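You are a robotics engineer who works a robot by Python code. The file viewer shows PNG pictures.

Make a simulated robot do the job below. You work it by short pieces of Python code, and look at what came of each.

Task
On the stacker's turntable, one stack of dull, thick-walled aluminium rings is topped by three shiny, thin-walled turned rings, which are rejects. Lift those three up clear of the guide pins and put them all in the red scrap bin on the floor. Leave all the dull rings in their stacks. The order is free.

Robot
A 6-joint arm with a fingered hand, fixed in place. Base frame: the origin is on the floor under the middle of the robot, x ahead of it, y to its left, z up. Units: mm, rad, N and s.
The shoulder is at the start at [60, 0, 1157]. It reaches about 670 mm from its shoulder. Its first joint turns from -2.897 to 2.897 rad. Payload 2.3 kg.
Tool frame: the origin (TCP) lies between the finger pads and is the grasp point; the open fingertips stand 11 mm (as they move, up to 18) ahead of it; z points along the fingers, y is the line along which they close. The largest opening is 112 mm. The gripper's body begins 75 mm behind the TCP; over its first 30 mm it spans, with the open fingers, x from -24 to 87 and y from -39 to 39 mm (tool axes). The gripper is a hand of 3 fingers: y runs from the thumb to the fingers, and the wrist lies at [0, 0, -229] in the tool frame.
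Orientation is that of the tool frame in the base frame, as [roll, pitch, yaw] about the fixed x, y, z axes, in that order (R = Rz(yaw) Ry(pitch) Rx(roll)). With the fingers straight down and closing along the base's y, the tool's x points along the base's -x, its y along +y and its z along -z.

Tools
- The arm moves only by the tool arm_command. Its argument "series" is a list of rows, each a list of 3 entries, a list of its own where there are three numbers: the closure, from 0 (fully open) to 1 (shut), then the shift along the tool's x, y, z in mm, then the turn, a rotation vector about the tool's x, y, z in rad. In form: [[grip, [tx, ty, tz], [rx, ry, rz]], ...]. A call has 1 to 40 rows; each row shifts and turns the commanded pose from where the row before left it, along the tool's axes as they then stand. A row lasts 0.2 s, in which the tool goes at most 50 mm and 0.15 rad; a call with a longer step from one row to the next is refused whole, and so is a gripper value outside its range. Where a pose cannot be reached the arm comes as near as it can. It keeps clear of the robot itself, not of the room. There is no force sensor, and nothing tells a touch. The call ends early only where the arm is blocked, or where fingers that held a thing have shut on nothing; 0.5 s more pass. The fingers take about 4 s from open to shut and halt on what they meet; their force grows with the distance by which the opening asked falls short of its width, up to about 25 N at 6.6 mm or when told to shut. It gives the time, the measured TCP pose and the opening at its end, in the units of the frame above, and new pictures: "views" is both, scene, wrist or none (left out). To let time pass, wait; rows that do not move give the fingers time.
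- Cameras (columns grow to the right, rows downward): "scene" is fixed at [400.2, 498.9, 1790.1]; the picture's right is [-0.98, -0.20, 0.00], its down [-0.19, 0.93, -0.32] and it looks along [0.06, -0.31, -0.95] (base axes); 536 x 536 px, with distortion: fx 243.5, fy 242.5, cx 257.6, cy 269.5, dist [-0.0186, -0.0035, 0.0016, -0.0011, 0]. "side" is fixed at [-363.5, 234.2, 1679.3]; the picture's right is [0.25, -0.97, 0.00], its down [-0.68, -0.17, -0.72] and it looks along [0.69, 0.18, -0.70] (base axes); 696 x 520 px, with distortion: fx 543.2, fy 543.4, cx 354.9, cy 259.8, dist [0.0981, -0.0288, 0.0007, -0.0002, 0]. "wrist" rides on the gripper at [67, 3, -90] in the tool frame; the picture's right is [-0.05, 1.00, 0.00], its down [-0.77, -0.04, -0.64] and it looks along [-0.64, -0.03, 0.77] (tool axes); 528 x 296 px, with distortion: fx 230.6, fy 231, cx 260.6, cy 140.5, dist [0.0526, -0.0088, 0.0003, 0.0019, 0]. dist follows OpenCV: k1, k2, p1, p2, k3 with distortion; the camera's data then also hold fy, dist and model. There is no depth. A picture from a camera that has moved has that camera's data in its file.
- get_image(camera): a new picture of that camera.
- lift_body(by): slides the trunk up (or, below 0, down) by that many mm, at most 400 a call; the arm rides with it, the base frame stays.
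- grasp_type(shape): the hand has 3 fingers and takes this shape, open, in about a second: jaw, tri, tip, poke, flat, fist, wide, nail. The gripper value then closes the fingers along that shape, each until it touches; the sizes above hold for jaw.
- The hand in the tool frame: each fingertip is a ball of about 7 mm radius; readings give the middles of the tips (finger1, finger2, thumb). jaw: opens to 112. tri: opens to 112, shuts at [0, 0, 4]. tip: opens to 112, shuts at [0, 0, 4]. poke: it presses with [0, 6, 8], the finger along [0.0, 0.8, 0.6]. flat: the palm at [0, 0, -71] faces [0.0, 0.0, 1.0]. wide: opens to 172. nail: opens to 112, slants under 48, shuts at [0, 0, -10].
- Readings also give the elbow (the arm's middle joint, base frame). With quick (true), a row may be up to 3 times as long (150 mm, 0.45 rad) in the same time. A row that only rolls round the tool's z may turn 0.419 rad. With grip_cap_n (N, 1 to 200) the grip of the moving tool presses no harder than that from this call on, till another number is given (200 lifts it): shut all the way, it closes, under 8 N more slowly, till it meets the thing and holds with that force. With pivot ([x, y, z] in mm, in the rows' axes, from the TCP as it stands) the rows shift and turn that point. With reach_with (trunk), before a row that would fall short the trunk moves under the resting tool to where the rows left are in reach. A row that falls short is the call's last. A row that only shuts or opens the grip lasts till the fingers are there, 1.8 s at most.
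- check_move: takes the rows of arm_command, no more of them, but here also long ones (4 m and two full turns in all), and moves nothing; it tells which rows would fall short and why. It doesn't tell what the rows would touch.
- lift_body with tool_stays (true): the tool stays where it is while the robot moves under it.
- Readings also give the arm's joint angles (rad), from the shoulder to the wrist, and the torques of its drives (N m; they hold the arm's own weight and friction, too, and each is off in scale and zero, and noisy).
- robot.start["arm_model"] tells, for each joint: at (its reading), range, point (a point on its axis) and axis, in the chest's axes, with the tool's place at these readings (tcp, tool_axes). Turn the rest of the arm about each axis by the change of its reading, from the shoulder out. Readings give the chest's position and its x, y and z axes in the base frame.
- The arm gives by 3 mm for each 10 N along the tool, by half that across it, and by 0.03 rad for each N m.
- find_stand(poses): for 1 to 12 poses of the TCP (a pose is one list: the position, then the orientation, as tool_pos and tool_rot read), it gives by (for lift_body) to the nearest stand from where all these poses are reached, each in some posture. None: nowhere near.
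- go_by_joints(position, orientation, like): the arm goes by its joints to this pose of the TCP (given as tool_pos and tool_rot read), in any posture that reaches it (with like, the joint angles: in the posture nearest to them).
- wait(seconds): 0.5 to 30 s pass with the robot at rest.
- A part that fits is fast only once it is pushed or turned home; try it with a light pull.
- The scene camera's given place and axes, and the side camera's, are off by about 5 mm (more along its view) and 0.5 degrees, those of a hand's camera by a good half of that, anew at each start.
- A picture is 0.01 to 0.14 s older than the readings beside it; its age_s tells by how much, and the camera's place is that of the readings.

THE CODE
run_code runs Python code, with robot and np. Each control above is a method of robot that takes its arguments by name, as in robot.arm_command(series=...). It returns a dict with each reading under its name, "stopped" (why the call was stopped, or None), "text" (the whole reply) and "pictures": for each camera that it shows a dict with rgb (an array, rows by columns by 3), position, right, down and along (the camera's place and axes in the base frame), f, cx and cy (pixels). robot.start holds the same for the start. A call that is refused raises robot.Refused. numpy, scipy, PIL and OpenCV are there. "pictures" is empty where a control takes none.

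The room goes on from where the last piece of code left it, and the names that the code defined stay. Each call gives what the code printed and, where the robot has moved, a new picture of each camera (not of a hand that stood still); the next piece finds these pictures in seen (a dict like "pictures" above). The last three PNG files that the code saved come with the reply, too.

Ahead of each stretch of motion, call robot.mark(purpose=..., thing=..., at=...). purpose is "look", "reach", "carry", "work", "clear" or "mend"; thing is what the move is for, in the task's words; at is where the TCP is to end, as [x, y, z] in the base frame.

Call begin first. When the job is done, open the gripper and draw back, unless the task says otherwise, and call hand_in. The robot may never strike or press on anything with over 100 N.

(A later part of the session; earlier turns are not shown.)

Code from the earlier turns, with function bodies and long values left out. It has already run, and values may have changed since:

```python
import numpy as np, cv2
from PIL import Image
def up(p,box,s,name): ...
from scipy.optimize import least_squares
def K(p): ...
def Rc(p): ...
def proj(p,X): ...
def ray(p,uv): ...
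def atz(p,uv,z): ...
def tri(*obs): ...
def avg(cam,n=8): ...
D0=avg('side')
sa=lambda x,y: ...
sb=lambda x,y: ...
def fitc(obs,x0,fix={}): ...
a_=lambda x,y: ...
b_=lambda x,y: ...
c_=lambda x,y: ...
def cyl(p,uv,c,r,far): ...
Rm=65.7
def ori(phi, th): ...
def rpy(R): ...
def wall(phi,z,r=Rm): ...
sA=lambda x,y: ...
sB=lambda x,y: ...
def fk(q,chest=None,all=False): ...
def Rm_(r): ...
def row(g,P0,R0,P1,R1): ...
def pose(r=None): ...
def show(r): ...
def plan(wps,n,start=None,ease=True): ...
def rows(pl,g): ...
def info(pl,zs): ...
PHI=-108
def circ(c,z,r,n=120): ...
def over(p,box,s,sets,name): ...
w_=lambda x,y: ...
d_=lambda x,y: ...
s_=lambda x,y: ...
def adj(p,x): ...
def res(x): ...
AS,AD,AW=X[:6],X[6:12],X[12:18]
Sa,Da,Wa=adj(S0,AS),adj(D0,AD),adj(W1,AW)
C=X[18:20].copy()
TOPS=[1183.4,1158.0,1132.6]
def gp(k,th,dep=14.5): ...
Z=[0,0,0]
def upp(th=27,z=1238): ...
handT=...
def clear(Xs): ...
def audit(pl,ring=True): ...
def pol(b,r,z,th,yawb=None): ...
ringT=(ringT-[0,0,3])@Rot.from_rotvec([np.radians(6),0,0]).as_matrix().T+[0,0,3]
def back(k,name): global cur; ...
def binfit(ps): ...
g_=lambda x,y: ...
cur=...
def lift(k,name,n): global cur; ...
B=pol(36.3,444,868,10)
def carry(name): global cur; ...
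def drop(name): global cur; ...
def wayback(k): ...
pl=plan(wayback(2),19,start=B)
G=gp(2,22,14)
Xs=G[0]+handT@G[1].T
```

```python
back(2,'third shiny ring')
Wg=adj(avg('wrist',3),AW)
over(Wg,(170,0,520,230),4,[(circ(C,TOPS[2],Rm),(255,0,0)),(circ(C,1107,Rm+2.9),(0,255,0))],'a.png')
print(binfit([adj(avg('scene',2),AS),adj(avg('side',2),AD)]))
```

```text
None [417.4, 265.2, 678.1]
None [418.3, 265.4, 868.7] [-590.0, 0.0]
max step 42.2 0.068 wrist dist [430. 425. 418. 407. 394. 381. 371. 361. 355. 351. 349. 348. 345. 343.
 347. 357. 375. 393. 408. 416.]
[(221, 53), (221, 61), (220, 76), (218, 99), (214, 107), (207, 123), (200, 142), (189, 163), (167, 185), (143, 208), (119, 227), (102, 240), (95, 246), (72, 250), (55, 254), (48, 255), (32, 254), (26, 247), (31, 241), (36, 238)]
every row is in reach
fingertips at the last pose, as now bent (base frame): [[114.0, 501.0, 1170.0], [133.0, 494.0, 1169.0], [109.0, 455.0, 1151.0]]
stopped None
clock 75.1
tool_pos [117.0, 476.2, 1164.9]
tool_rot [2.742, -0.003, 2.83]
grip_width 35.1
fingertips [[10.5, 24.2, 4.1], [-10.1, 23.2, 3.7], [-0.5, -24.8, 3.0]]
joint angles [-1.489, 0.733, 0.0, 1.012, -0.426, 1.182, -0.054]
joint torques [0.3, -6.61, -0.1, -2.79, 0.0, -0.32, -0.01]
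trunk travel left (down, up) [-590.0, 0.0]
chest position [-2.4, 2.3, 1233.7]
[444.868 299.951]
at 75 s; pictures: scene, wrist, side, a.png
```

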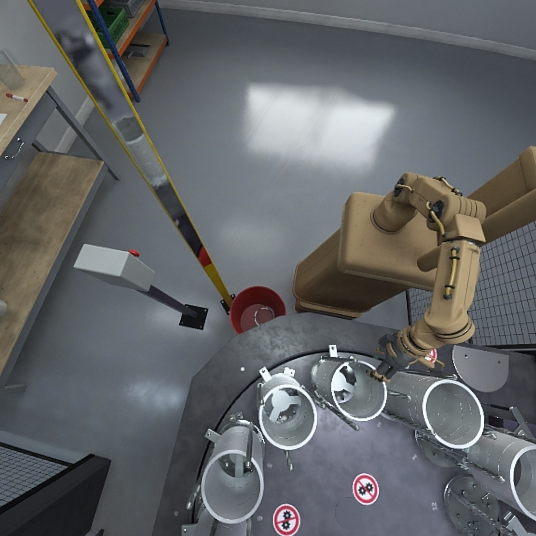

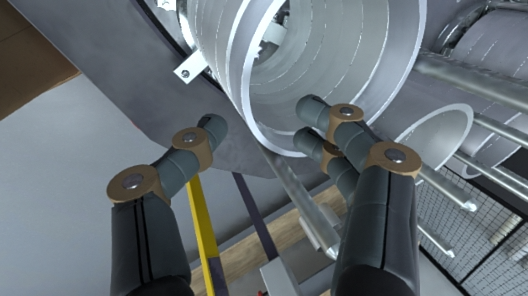

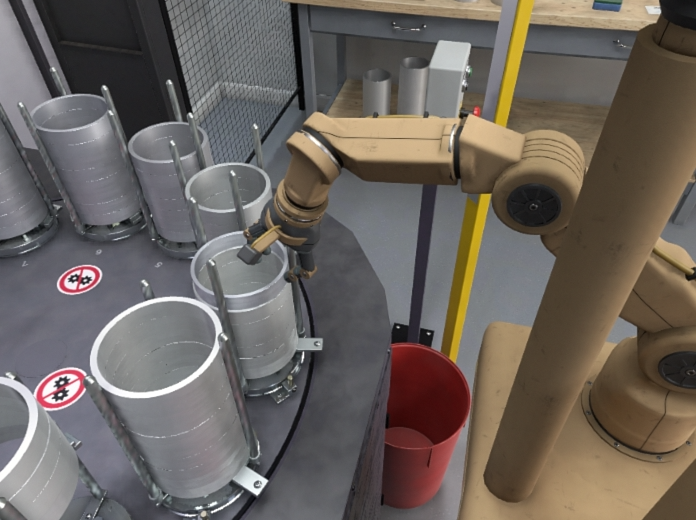

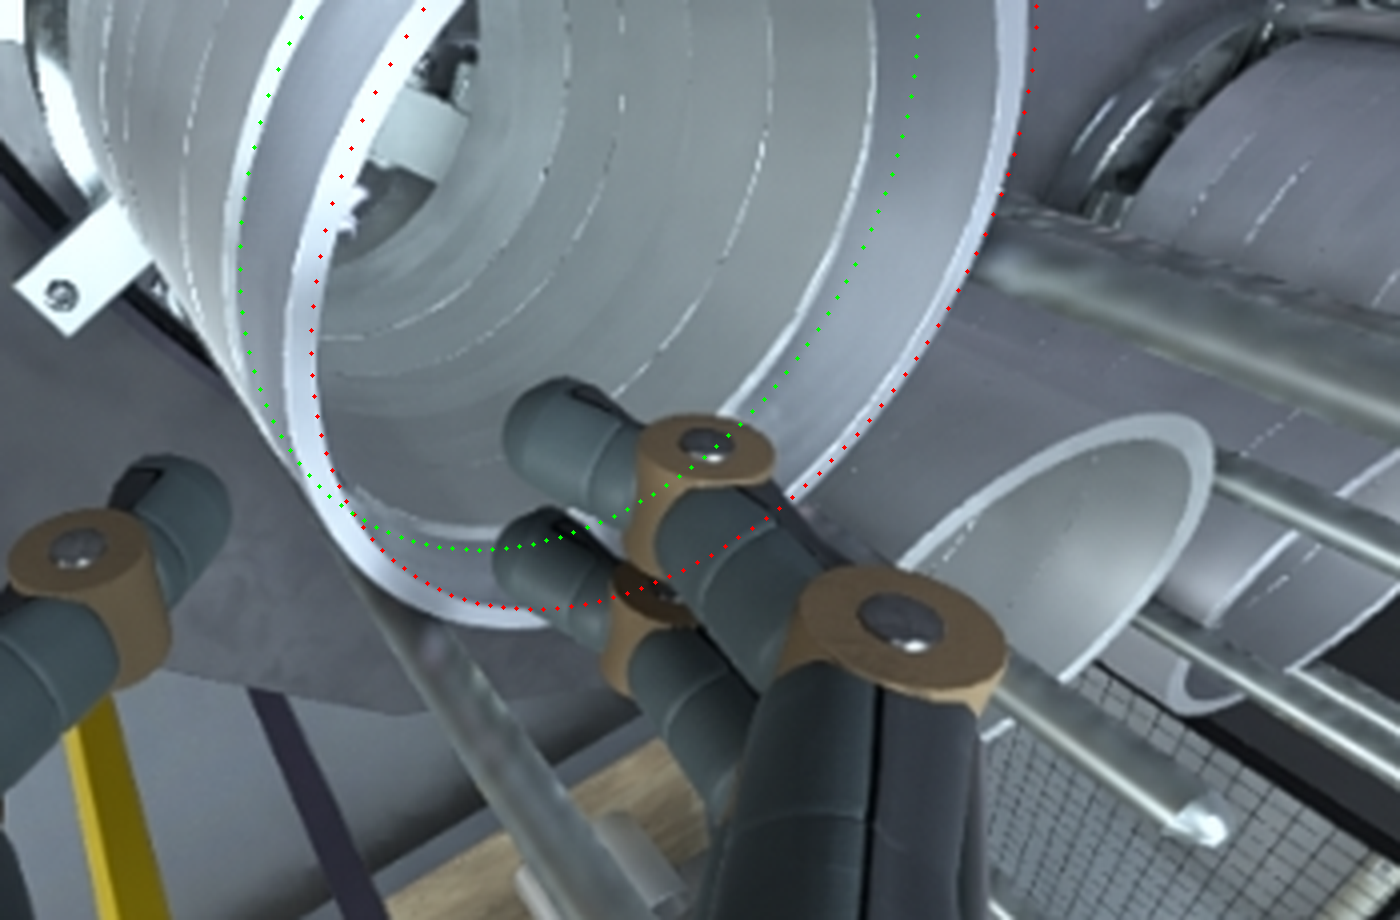

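```python
rw3=[g_(*q) for q in [(436,3),(373,85),(328,185),(303,290),(300,390),(322,490),(378,567),(450,609),(520,618),(800,487),(878,398),(947,288),(996,160),(1013,20)]]
f=fitc([(Wg,rw3)],[*C,1132,Rm],{3:Rm});print(f)
off=np.r_[f[0][:2]-C,f[0][2]-TOPS[2]];print(off)
G=gp(2,22,13.3);G=(G[0]+off,G[1])
robot.mark(purpose='reach',thing='third shiny ring',at=G[0].tolist())
pl=plan([G],5);info(pl,1235);audit(pl,False)
if np.abs(off).max()<4:
    cur=robot.arm_command(series=rows(pl,0.70)+[[1,Z,Z],[1,Z,Z]]);show(cur);print(G[0])
    Wg=adj(avg('wrist',3),AW)
    over(Wg,(170,0,520,230),4,[],'a.png')
```

```text
(array([ 139.759,  539.165, 1131.236,   65.7  ]), np.float64(0.26937406826822047))
[ 2.077 -2.602 -1.364]
max step 10.6 0.004 wrist dist [417. 416. 413. 411. 409. 408.]
[(36, 240), (35, 234), (25, 224), (15, 213), (9, 203), (8, 197)]
stopped None
clock 78.5
tool_pos [118.7, 475.9, 1119.5]
tool_rot [2.759, -0.001, 2.83]
grip_width 4.1
fingertips [[10.7, 8.3, 4.0], [-9.9, 8.6, 4.2], [0.7, -6.5, 1.6]]
joint angles [-1.484, 0.787, 0.0, 1.114, -0.379, 1.014, 0.01]
joint torques [0.02, -7.55, -0.11, -3.42, -0.08, -0.27, -0.01]
trunk travel left (down, up) [-590.0, 0.0]
chest position [-2.3, 2.6, 1233.7]
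[ 119.404  476.52  1121.481]
at 79 s; pictures: scene, wrist, side, a.png
```

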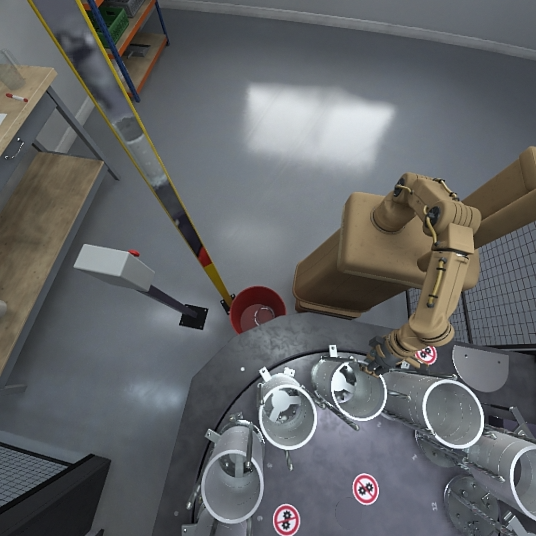

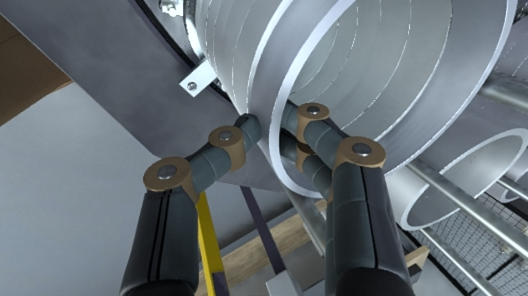

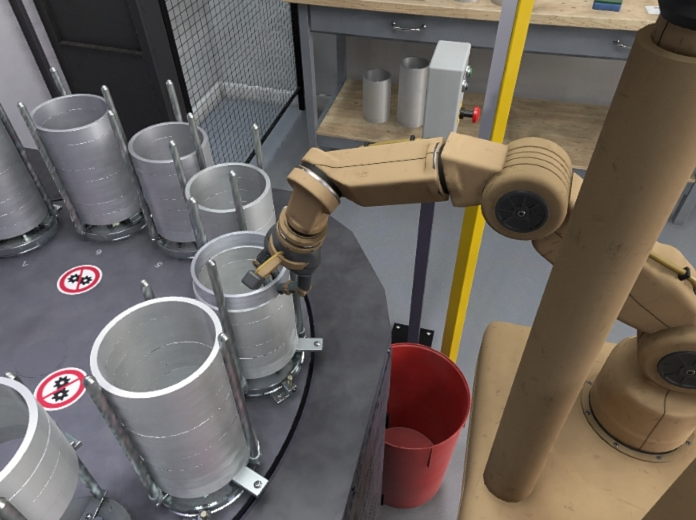

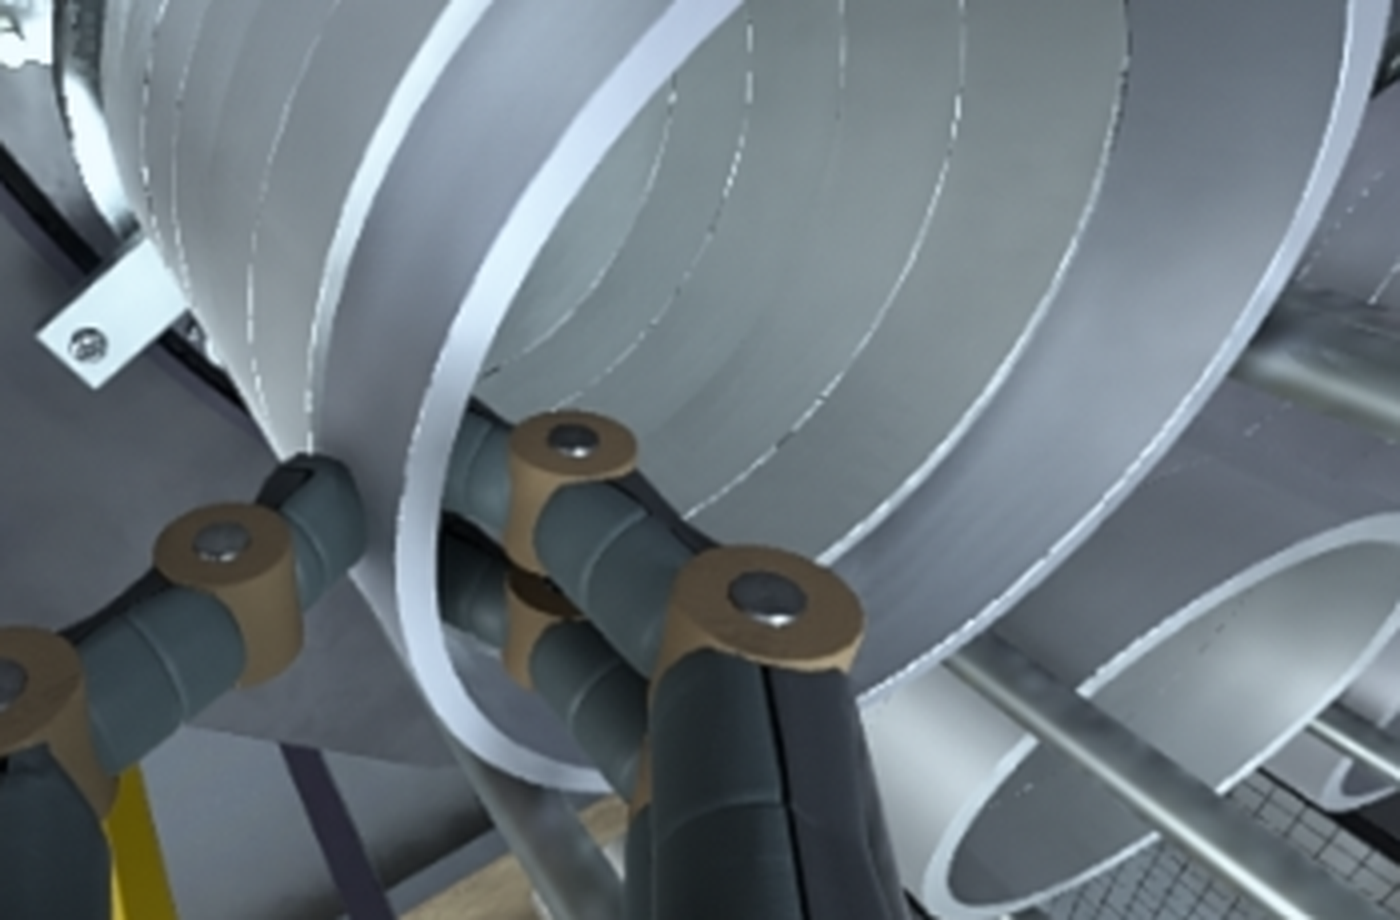

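```python
P,R=pose();u=np.array([.31,.95,0])*2.8
w=[(P+u+[0,0,15],ori(PHI,25.5)),(np.r_[(P+u)[:2],1242],ori(PHI,28))]
robot.mark(purpose='carry',thing='third shiny ring',at=w[-1][0].tolist())
pl=plan(w,13);info(pl,1233)
cur=robot.arm_command(series=rows(pl,1));show(cur)
P,R=pose()
over(adj(avg('side',2),AD),(140,120,350,330),5,[(P+ringT@R.T,(255,0,0))],'a.png')
over(adj(avg('wrist',2),AW),(170,0,520,230),4,[(P+ringT@R.T,(255,0,0))],'b.png')
```

```text
max step 11.6 0.029 wrist dist [408. 406. 403. 402. 404. 407. 410. 413. 416. 420. 424. 428. 431. 432.]
stopped None
clock 81.5
tool_pos [118.5, 477.8, 1241.7]
tool_rot [2.651, 0.004, 2.827]
grip_width 3.9
fingertips [[10.3, 8.2, 4.4], [-10.5, 10.3, 4.6], [0.3, -5.3, 2.3]]
joint angles [-1.499, 0.668, 0.0, 0.81, -0.525, 1.401, -0.14]
joint torques [-0.3, -7.95, -0.06, -3.07, -0.14, -0.56, 0.06]
trunk travel left (down, up) [-590.0, 0.0]
chest position [-2.3, 2.5, 1233.7]
at 81 s; pictures: scene, wrist, side, a.png, b.png
```

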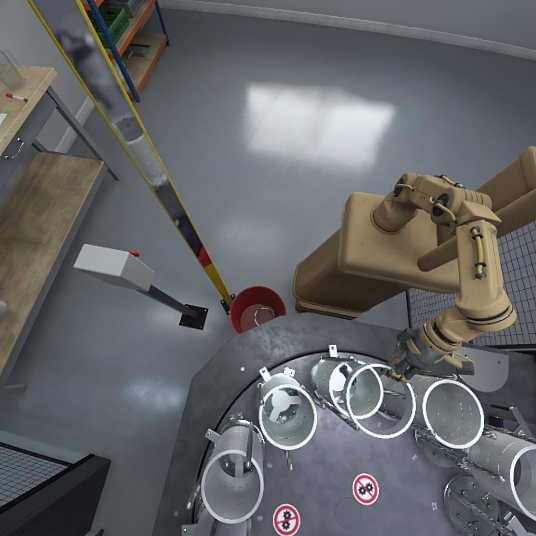

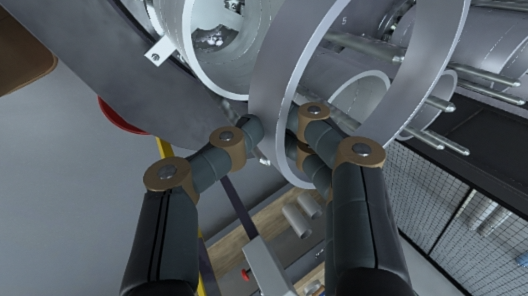

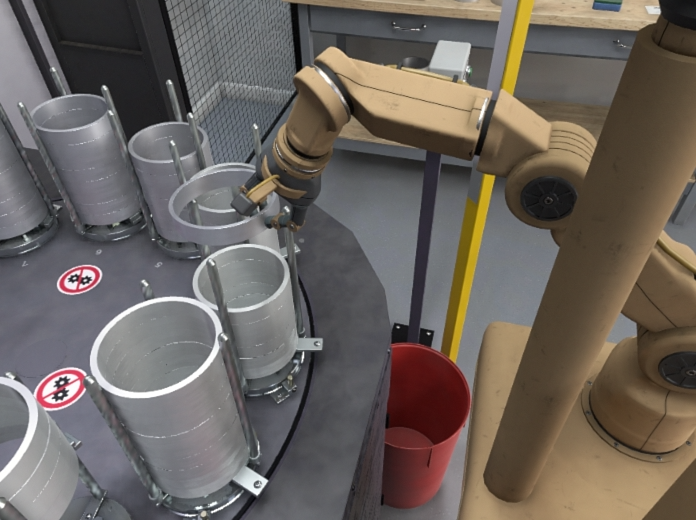

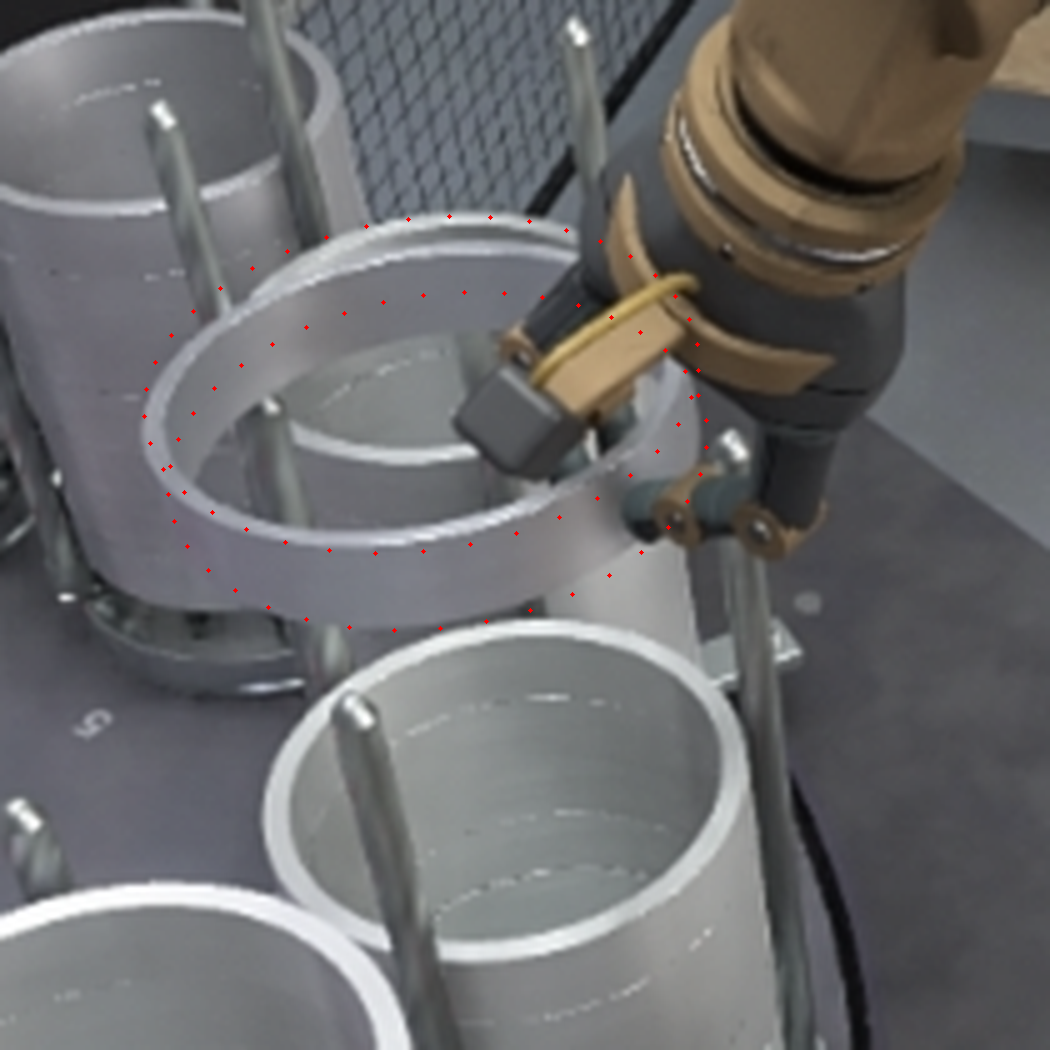

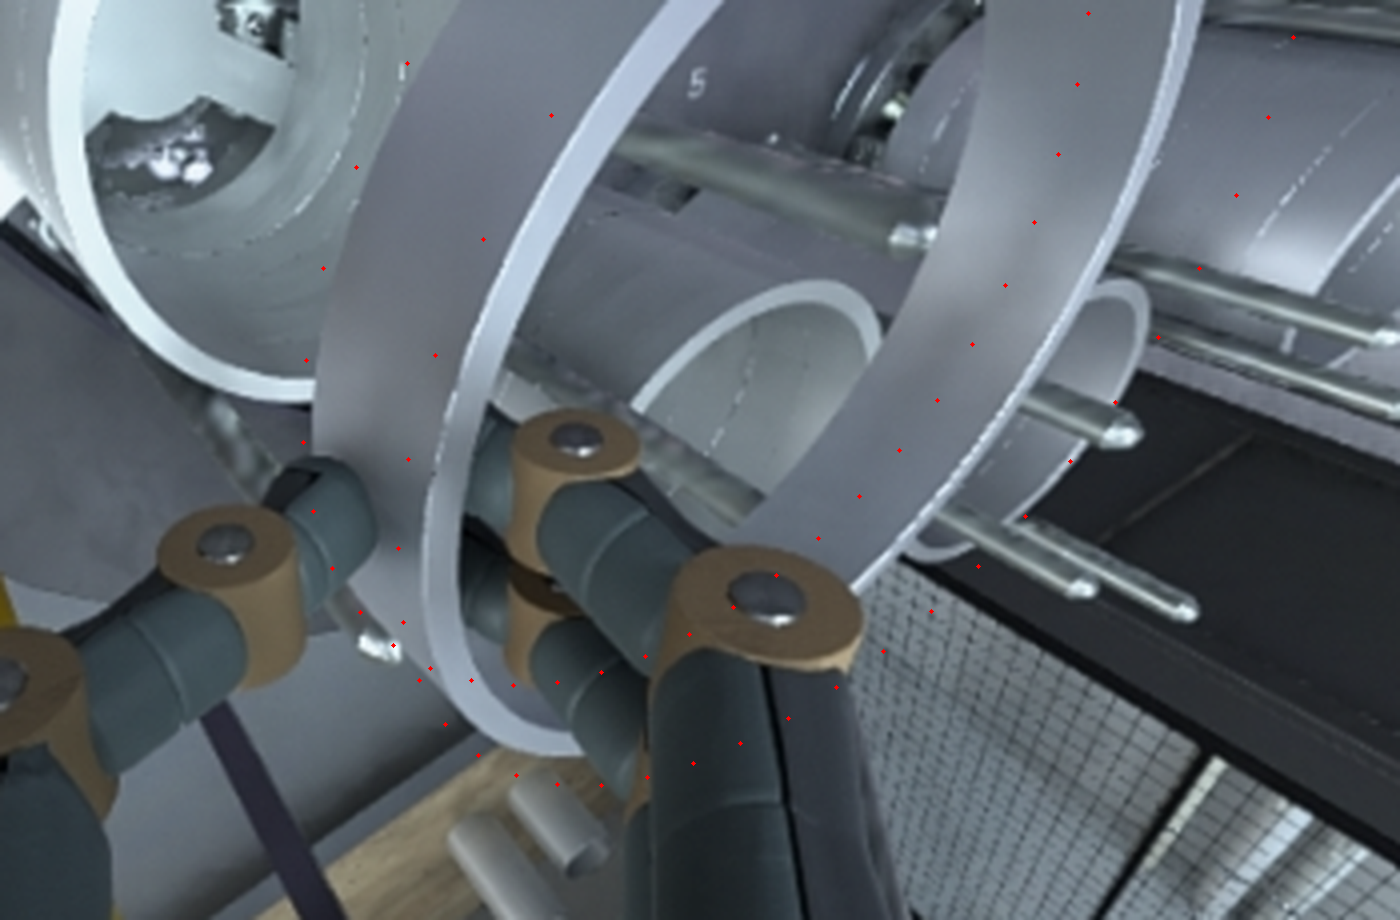

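```python
Wg=adj(seen['wrist'],AW);Dg=adj(seen['side'],AD)
e_=lambda x,y:np.array([140+x/5-.5,120+y/5-.5])
ow=[g_(*q) for q in [(690,3),(620,90),(555,195),(500,310),(462,430),(442,560),(450,670),(490,725),(560,745),(860,578),(950,485),(1050,345),(1130,195),(1180,40)]]
od=[e_(*q) for q in [(154,430),(190,360),(270,300),(360,264),(470,247),(560,255),(682,400),(640,455),(540,503),(440,532),(340,540),(240,520),(175,480)]]
def fr(x):
    n=np.array([x[3],x[4],1.]);r=[]
    for p,pts in((Wg,ow),(Dg,od)):
        for uv in pts:
            d=ray(p,uv);Xp=p['position']+d*((x[:3]-p['position'])@n)/(d@n);r.append(np.linalg.norm(Xp-x[:3])-Rm)
    return r
s=least_squares(fr,[138,541,1250,0,0]);print(s.x,np.std(s.fun))
n=np.r_[s.x[3:],1];n/=np.linalg.norm(n);e1=np.cross([0,1,0],n);e1/=np.linalg.norm(e1);e2=np.cross(n,e1)
a=np.linspace(0,2*np.pi,90)[:,None];top=s.x[:3]+69*(np.cos(a)*e1+np.sin(a)*e2)
ringW=np.vstack([top,top-25.7*n]);P,R=pose();ringT=(ringW-P)@R
print('lowest',ringW[:,2].min(),'tip depths',(s.x[:3]-(P+np.array(cur['fingertips'])@R.T))@n)
B=pol(36.0,443,868,11)
way3=[pol(81,462,1268,30,71)+(2.0,),pol(68,418,1285,29,61),pol(49,405,1220,23,47),pol(37,432,1030,15),B]
pl=plan(way3,24);info(pl,1234);audit(pl);print(np.round(pl[0][:8]))
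print(robot.check_move(series=rows(pl,1))['text'])
```

```text
[ 141.988  542.964 1245.382    0.044    0.047] 1.5360246465070093
lowest 1215.2914657031313 tip depths [ 7.571  5.996 12.51 ]
max step 40.4 0.063 wrist dist [431. 431. 430. 427. 422. 417. 408. 400. 396. 388. 380. 375. 371. 368.
 365. 364. 367. 372. 379. 388. 398. 407. 415. 421. 425.]
[(4, 310), (8, 315), (15, 322), (25, 331), (37, 340), (48, 347), (57, 353), (54, 355), (59, 349), (79, 333), (109, 311), (141, 287), (161, 263), (169, 234), (181, 202), (197, 169), (207, 136), (214, 106), (216, 79), (219, 58), (221, 53), (222, 54), (223, 55), (223, 55), (223, 54)]
[[ 118.  478. 1242.]
 [ 119.  476. 1245.]
 [ 120.  473. 1252.]
 [ 124.  468. 1260.]
 [ 132.  459. 1268.]
 [ 148.  443. 1275.]
 [ 179.  419. 1281.]
 [ 211.  394. 1285.]]
every row is in reach
fingertips at the last pose, as now bent (base frame): [[420.0, 277.0, 866.0], [432.0, 261.0, 865.0], [414.0, 260.0, 865.0]]
at 81 s; pictures: scene, wrist, side
```

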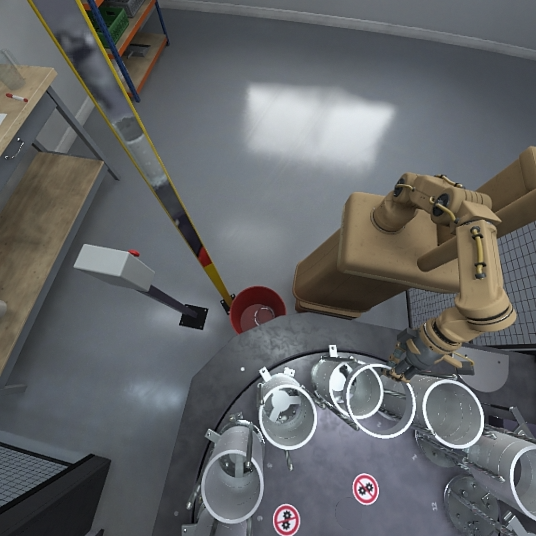

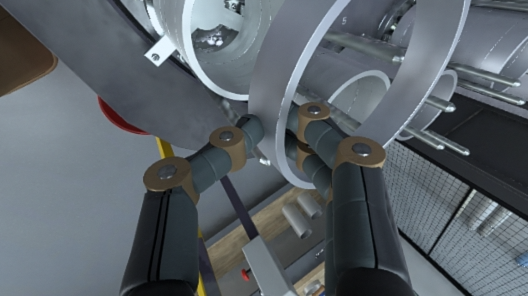

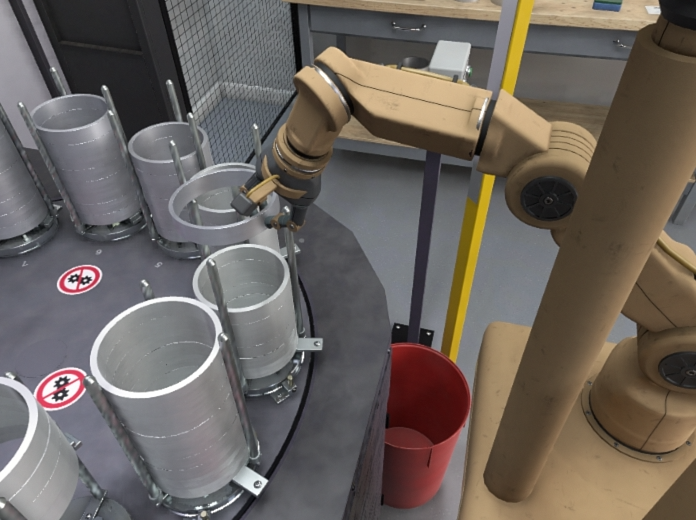

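```python
def fr1(x):
    n=np.array([x[3],x[4],1.]);n/=np.linalg.norm(n);r=[]
    for pts,dz,rad in((ow,0,Rm),([g_(*q) for q in [(455,3),(400,105),(350,230),(322,340),(312,440)]],25.7,Rm+2.9),([g_(*q) for q in [(985,10),(970,130),(935,240),(870,355),(800,455),(745,520)]],25.7,Rm-2.9)):
        for uv in pts:
            c=x[:3]-dz*n;d=ray(Wg,uv);Xp=Wg['position']+d*((c-Wg['position'])@n)/(d@n);r.append(np.linalg.norm(Xp-c)-rad)
    return r
s=least_squares(fr1,[138,541,1250,0,0]);print(s.x,np.std(s.fun))
n=np.r_[s.x[3:],1];n/=np.linalg.norm(n)
print('tip depths',(s.x[:3]-(P+np.array(cur['fingertips'])@R.T))@n)
```

```text
[ 141.107  542.366 1245.635    0.049    0.046] 0.8359585866777224
tip depths [ 7.824  6.147 12.715]
at 81 s; pictures: none, as the robot has not moved
```

```python
robot.mark(purpose='carry',thing='third shiny ring to the red scrap bin',at=(B[0]-[0,0,590]).tolist())
cur=robot.arm_command(series=rows(pl,1));show(cur)
P,R=pose();Xs=P+np.vstack([ringT,handT])@R.T-[0,0,590]
ins=Xs[Xs[:,2]<430];print('bin wall clearance',(129+28*ins[:,2]/418-np.linalg.norm(ins[:,:2]-[444,301],axis=1)).min(),'lowest',Xs[:,2].min())
```

```text
stopped None
clock 87.1
tool_pos [420.6, 264.1, 869.7]
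tool_rot [2.951, -0.006, 2.199]
grip_width 3.1
fingertips [[10.0, 7.6, 3.5], [-9.5, 9.7, 4.3], [0.4, -6.3, 2.8]]
joint angles [-0.627, 1.487, 0.0, 0.869, -0.164, 0.686, -0.188]
joint torques [0.01, -8.79, -0.08, -2.56, 0.02, -0.23, 0.0]
trunk travel left (down, up) [-590.0, 0.0]
chest position [-0.3, 2.3, 1232.8]
bin wall clearance 32.04173782985636 lowest 214.36613611275595
at 87 s; pictures: scene, wrist, side
```

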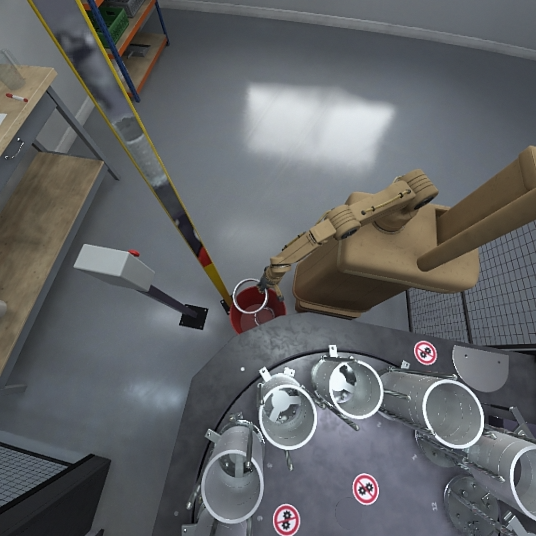

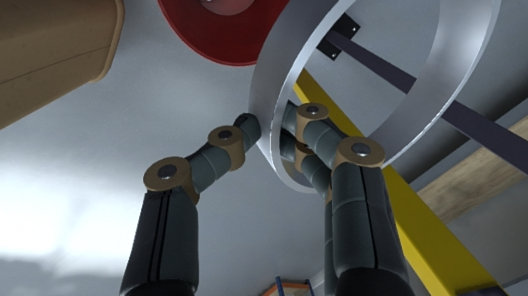

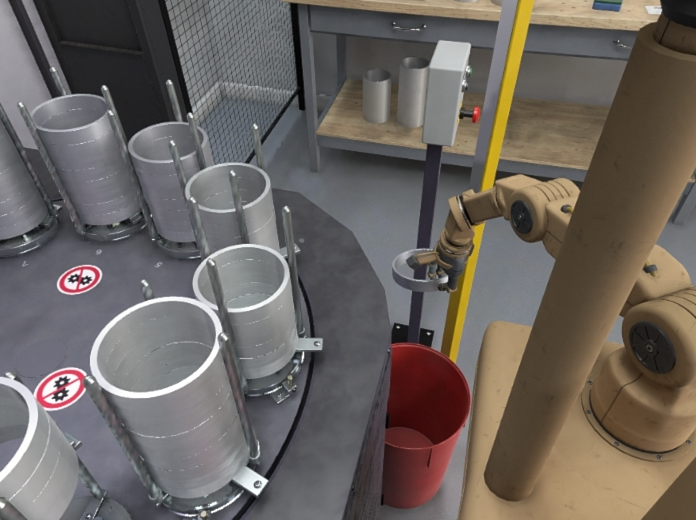

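```python
drop('third shiny ring')
up(avg('wrist',3),(100,0,400,130),4,'a.png')
```

```text
None [419.4, 264.6, 490.3] 2.6
None [420.2, 264.7, 280.2] 2.7
stopped None
clock 97.7
tool_pos [420.3, 264.8, 280.1]
tool_rot [2.951, -0.003, 2.2]
grip_width 34.2
fingertips [[10.4, 23.5, 4.8], [-10.8, 24.7, 3.7], [-0.4, -24.6, 2.5]]
joint angles [-0.63, 1.513, 0.0, 0.831, -0.171, 0.702, -0.187]
joint torques [0.05, -7.79, -0.1, -2.28, 0.03, -0.11, 0.02]
trunk travel left (down, up) [0.0, 590.0]
chest position [0.0, 1.5, 647.1]
at 98 s; pictures: scene, wrist, side, a.png
```

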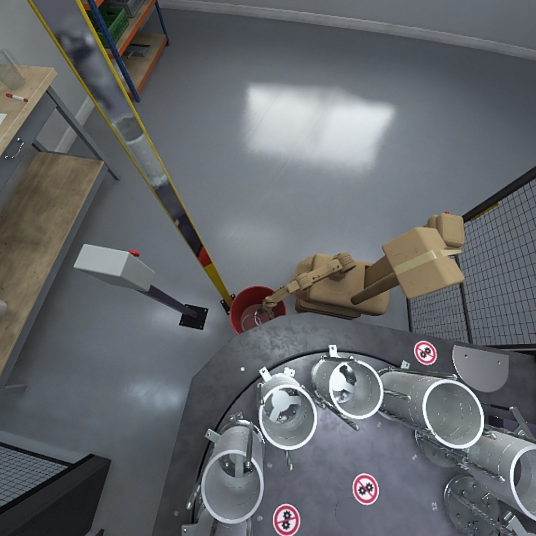

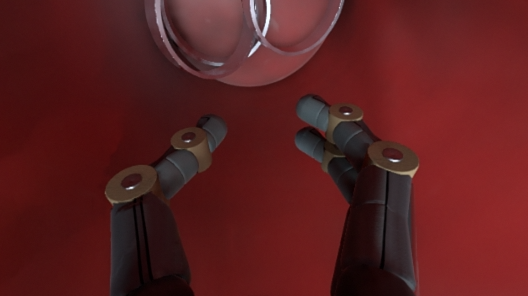

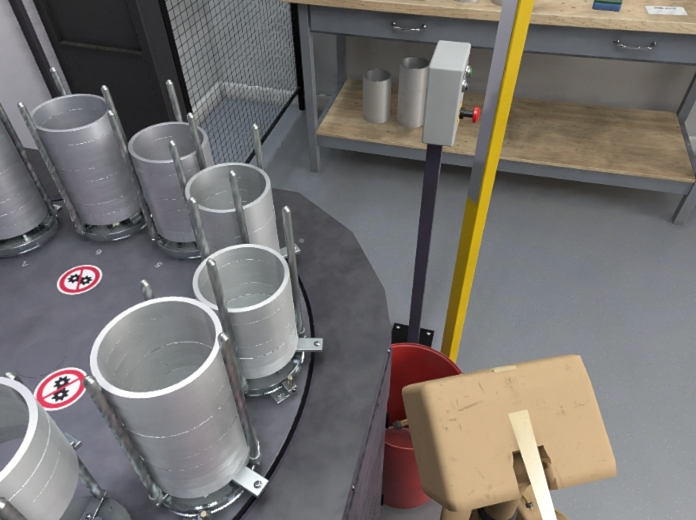

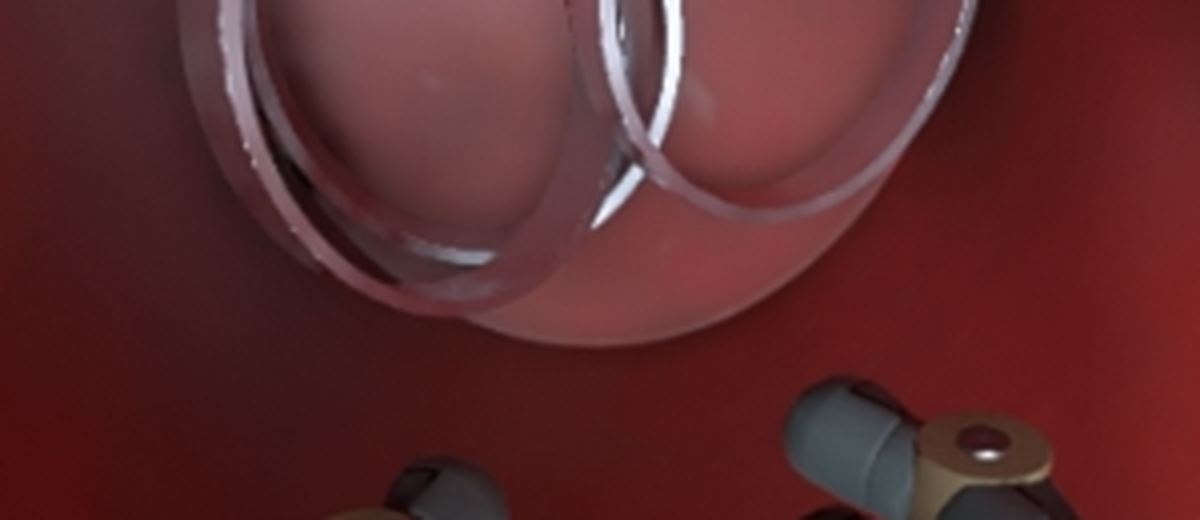

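```python
E=pol(28,400,820,11)
robot.mark(purpose='clear',thing='red scrap bin',at=E[0].tolist())
cur=robot.lift_body(by=400);print(cur['stopped'],cur['tool_pos'])
pl=plan([E],11);info(pl,1046);audit(pl,False)
c=robot.check_move(series=rows(pl,0))['text'];print(c)
if 'every row' in c:
    cur=robot.arm_command(series=rows(pl,0));show(cur)
Se,De=avg('scene',4),avg('side',4)
print('bin',binfit([Sa,Da]),binfit([adj(Se,AS),adj(De,AD)]))
Image.fromarray(np.hstack([D0['rgb'][:,:480],De['rgb'][:,:480]])).resize((1536,832),Image.LANCZOS).save('a.png')
up(Se,(180,270,536,536),4,'b.png')
```

```text
None [419.5, 265.2, 679.1]
max step 17.7 0.015 wrist dist [427. 424. 417. 407. 398. 390. 382. 375. 368. 362. 359. 357.]
[(222, 35), (224, 37), (227, 42), (232, 48), (238, 55), (243, 62), (249, 70), (255, 77), (260, 85), (266, 92), (270, 97), (272, 100)]
every row is in reach
fingertips at the last pose, as now bent (base frame): [[429.0, 209.0, 820.0], [439.0, 192.0, 821.0], [392.0, 178.0, 813.0]]
stopped None
clock 105.3
tool_pos [414.2, 191.1, 822.1]
tool_rot [2.95, 0.0, 2.061]
grip_width 111.0
fingertips [[10.2, 63.8, 3.8], [-9.6, 64.0, 3.8], [0.0, -63.6, 3.4]]
joint angles [-0.489, 0.826, 0.0, 1.536, -0.173, 0.681, -0.18]
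joint torques [0.2, -6.54, -0.08, -2.43, -0.06, -0.05, 0.01]
trunk travel left (down, up) [-400.0, 190.0]
chest position [-0.7, 1.6, 1043.2]
bin [450.87  306.604] [444.526 300.563]
at 105 s; pictures: scene, wrist, side, a.png, b.png
```

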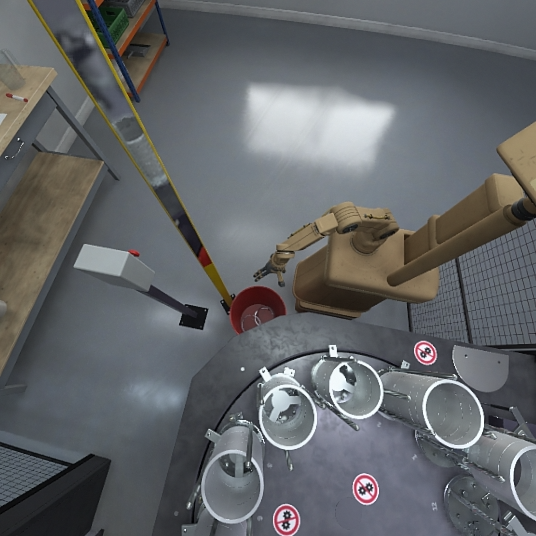

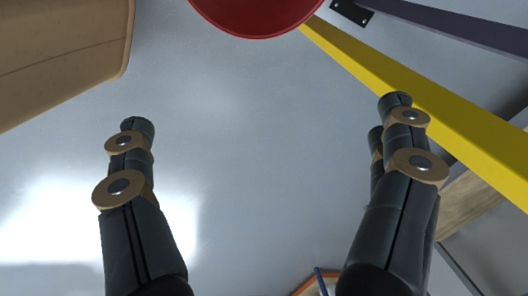

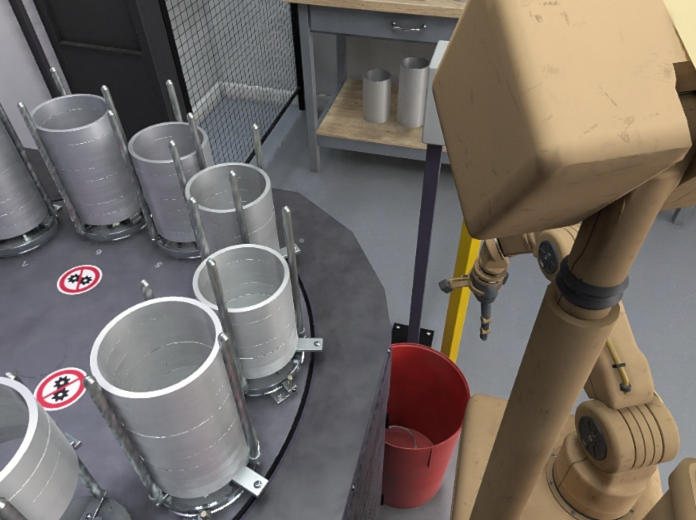

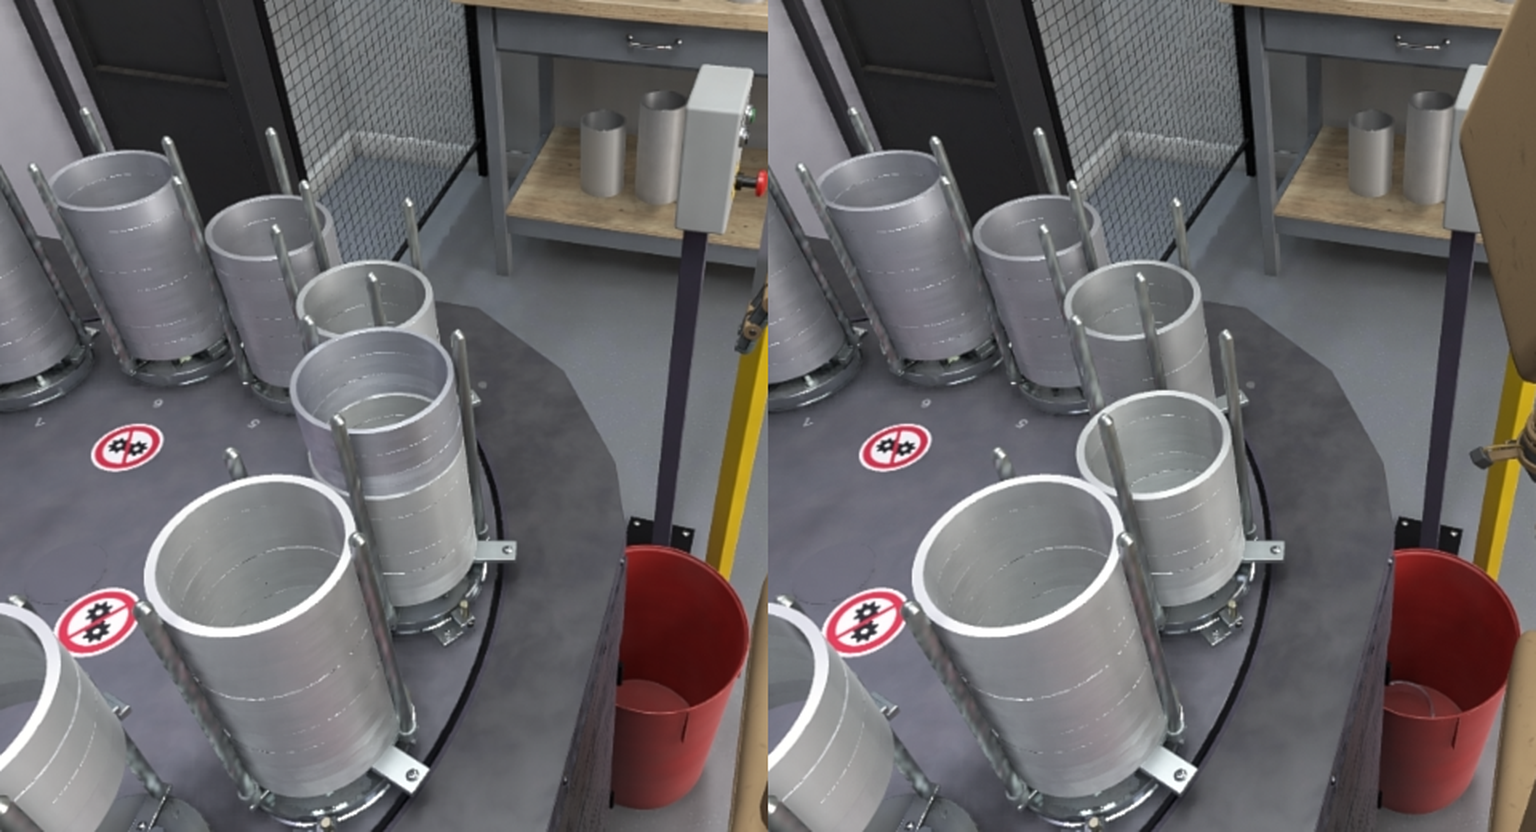

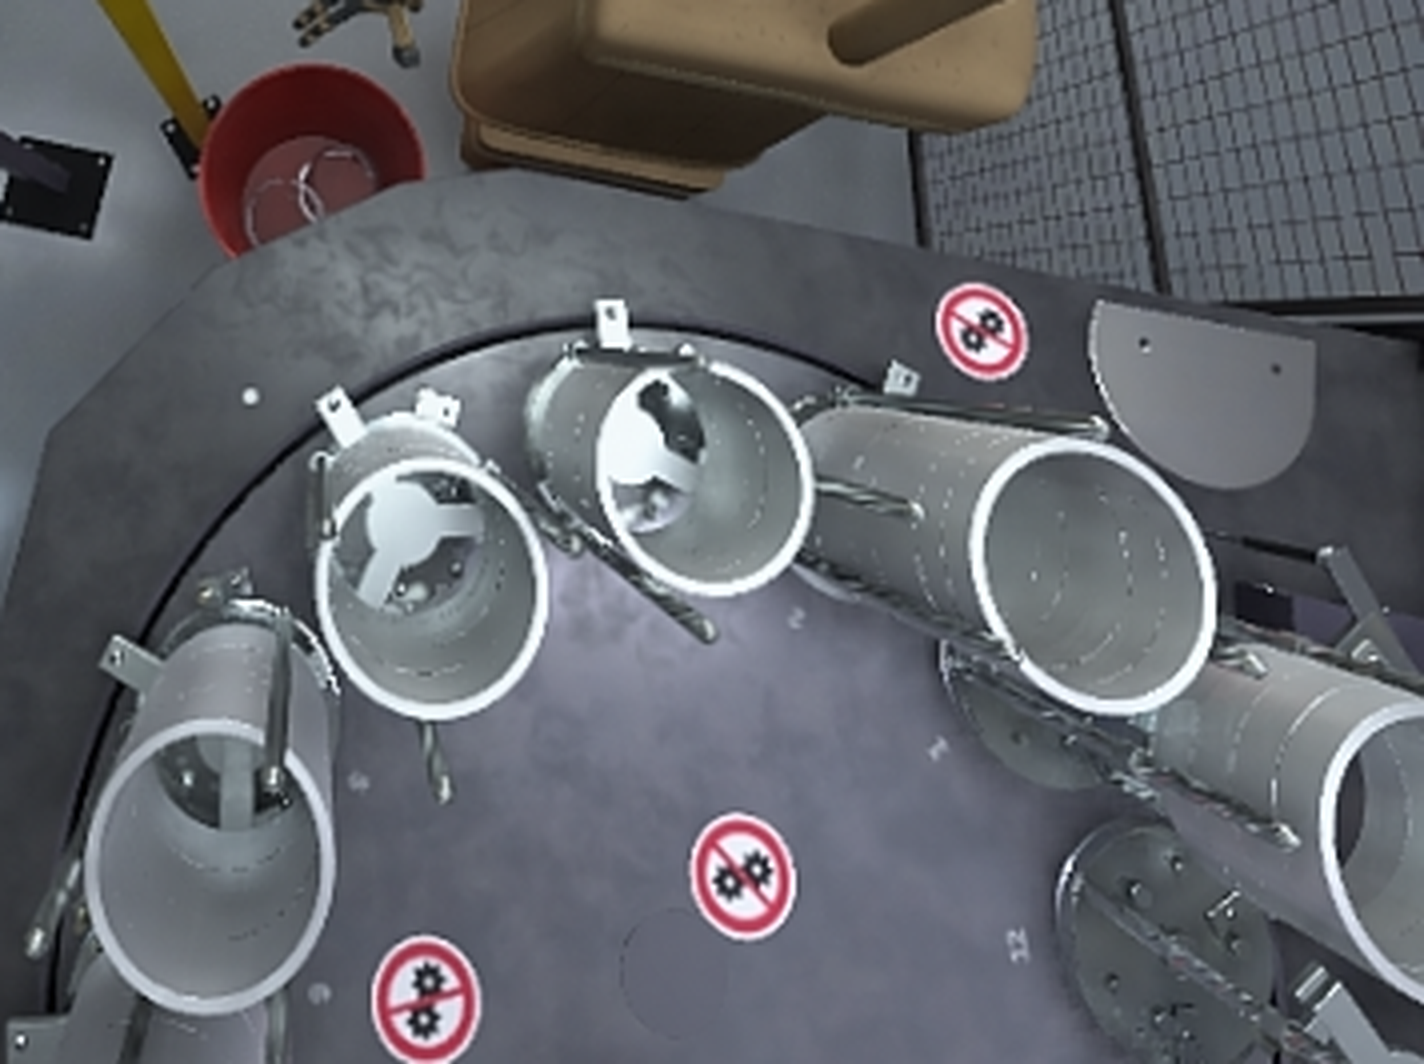

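Request:
hand_in()

```text
Handed in.
```

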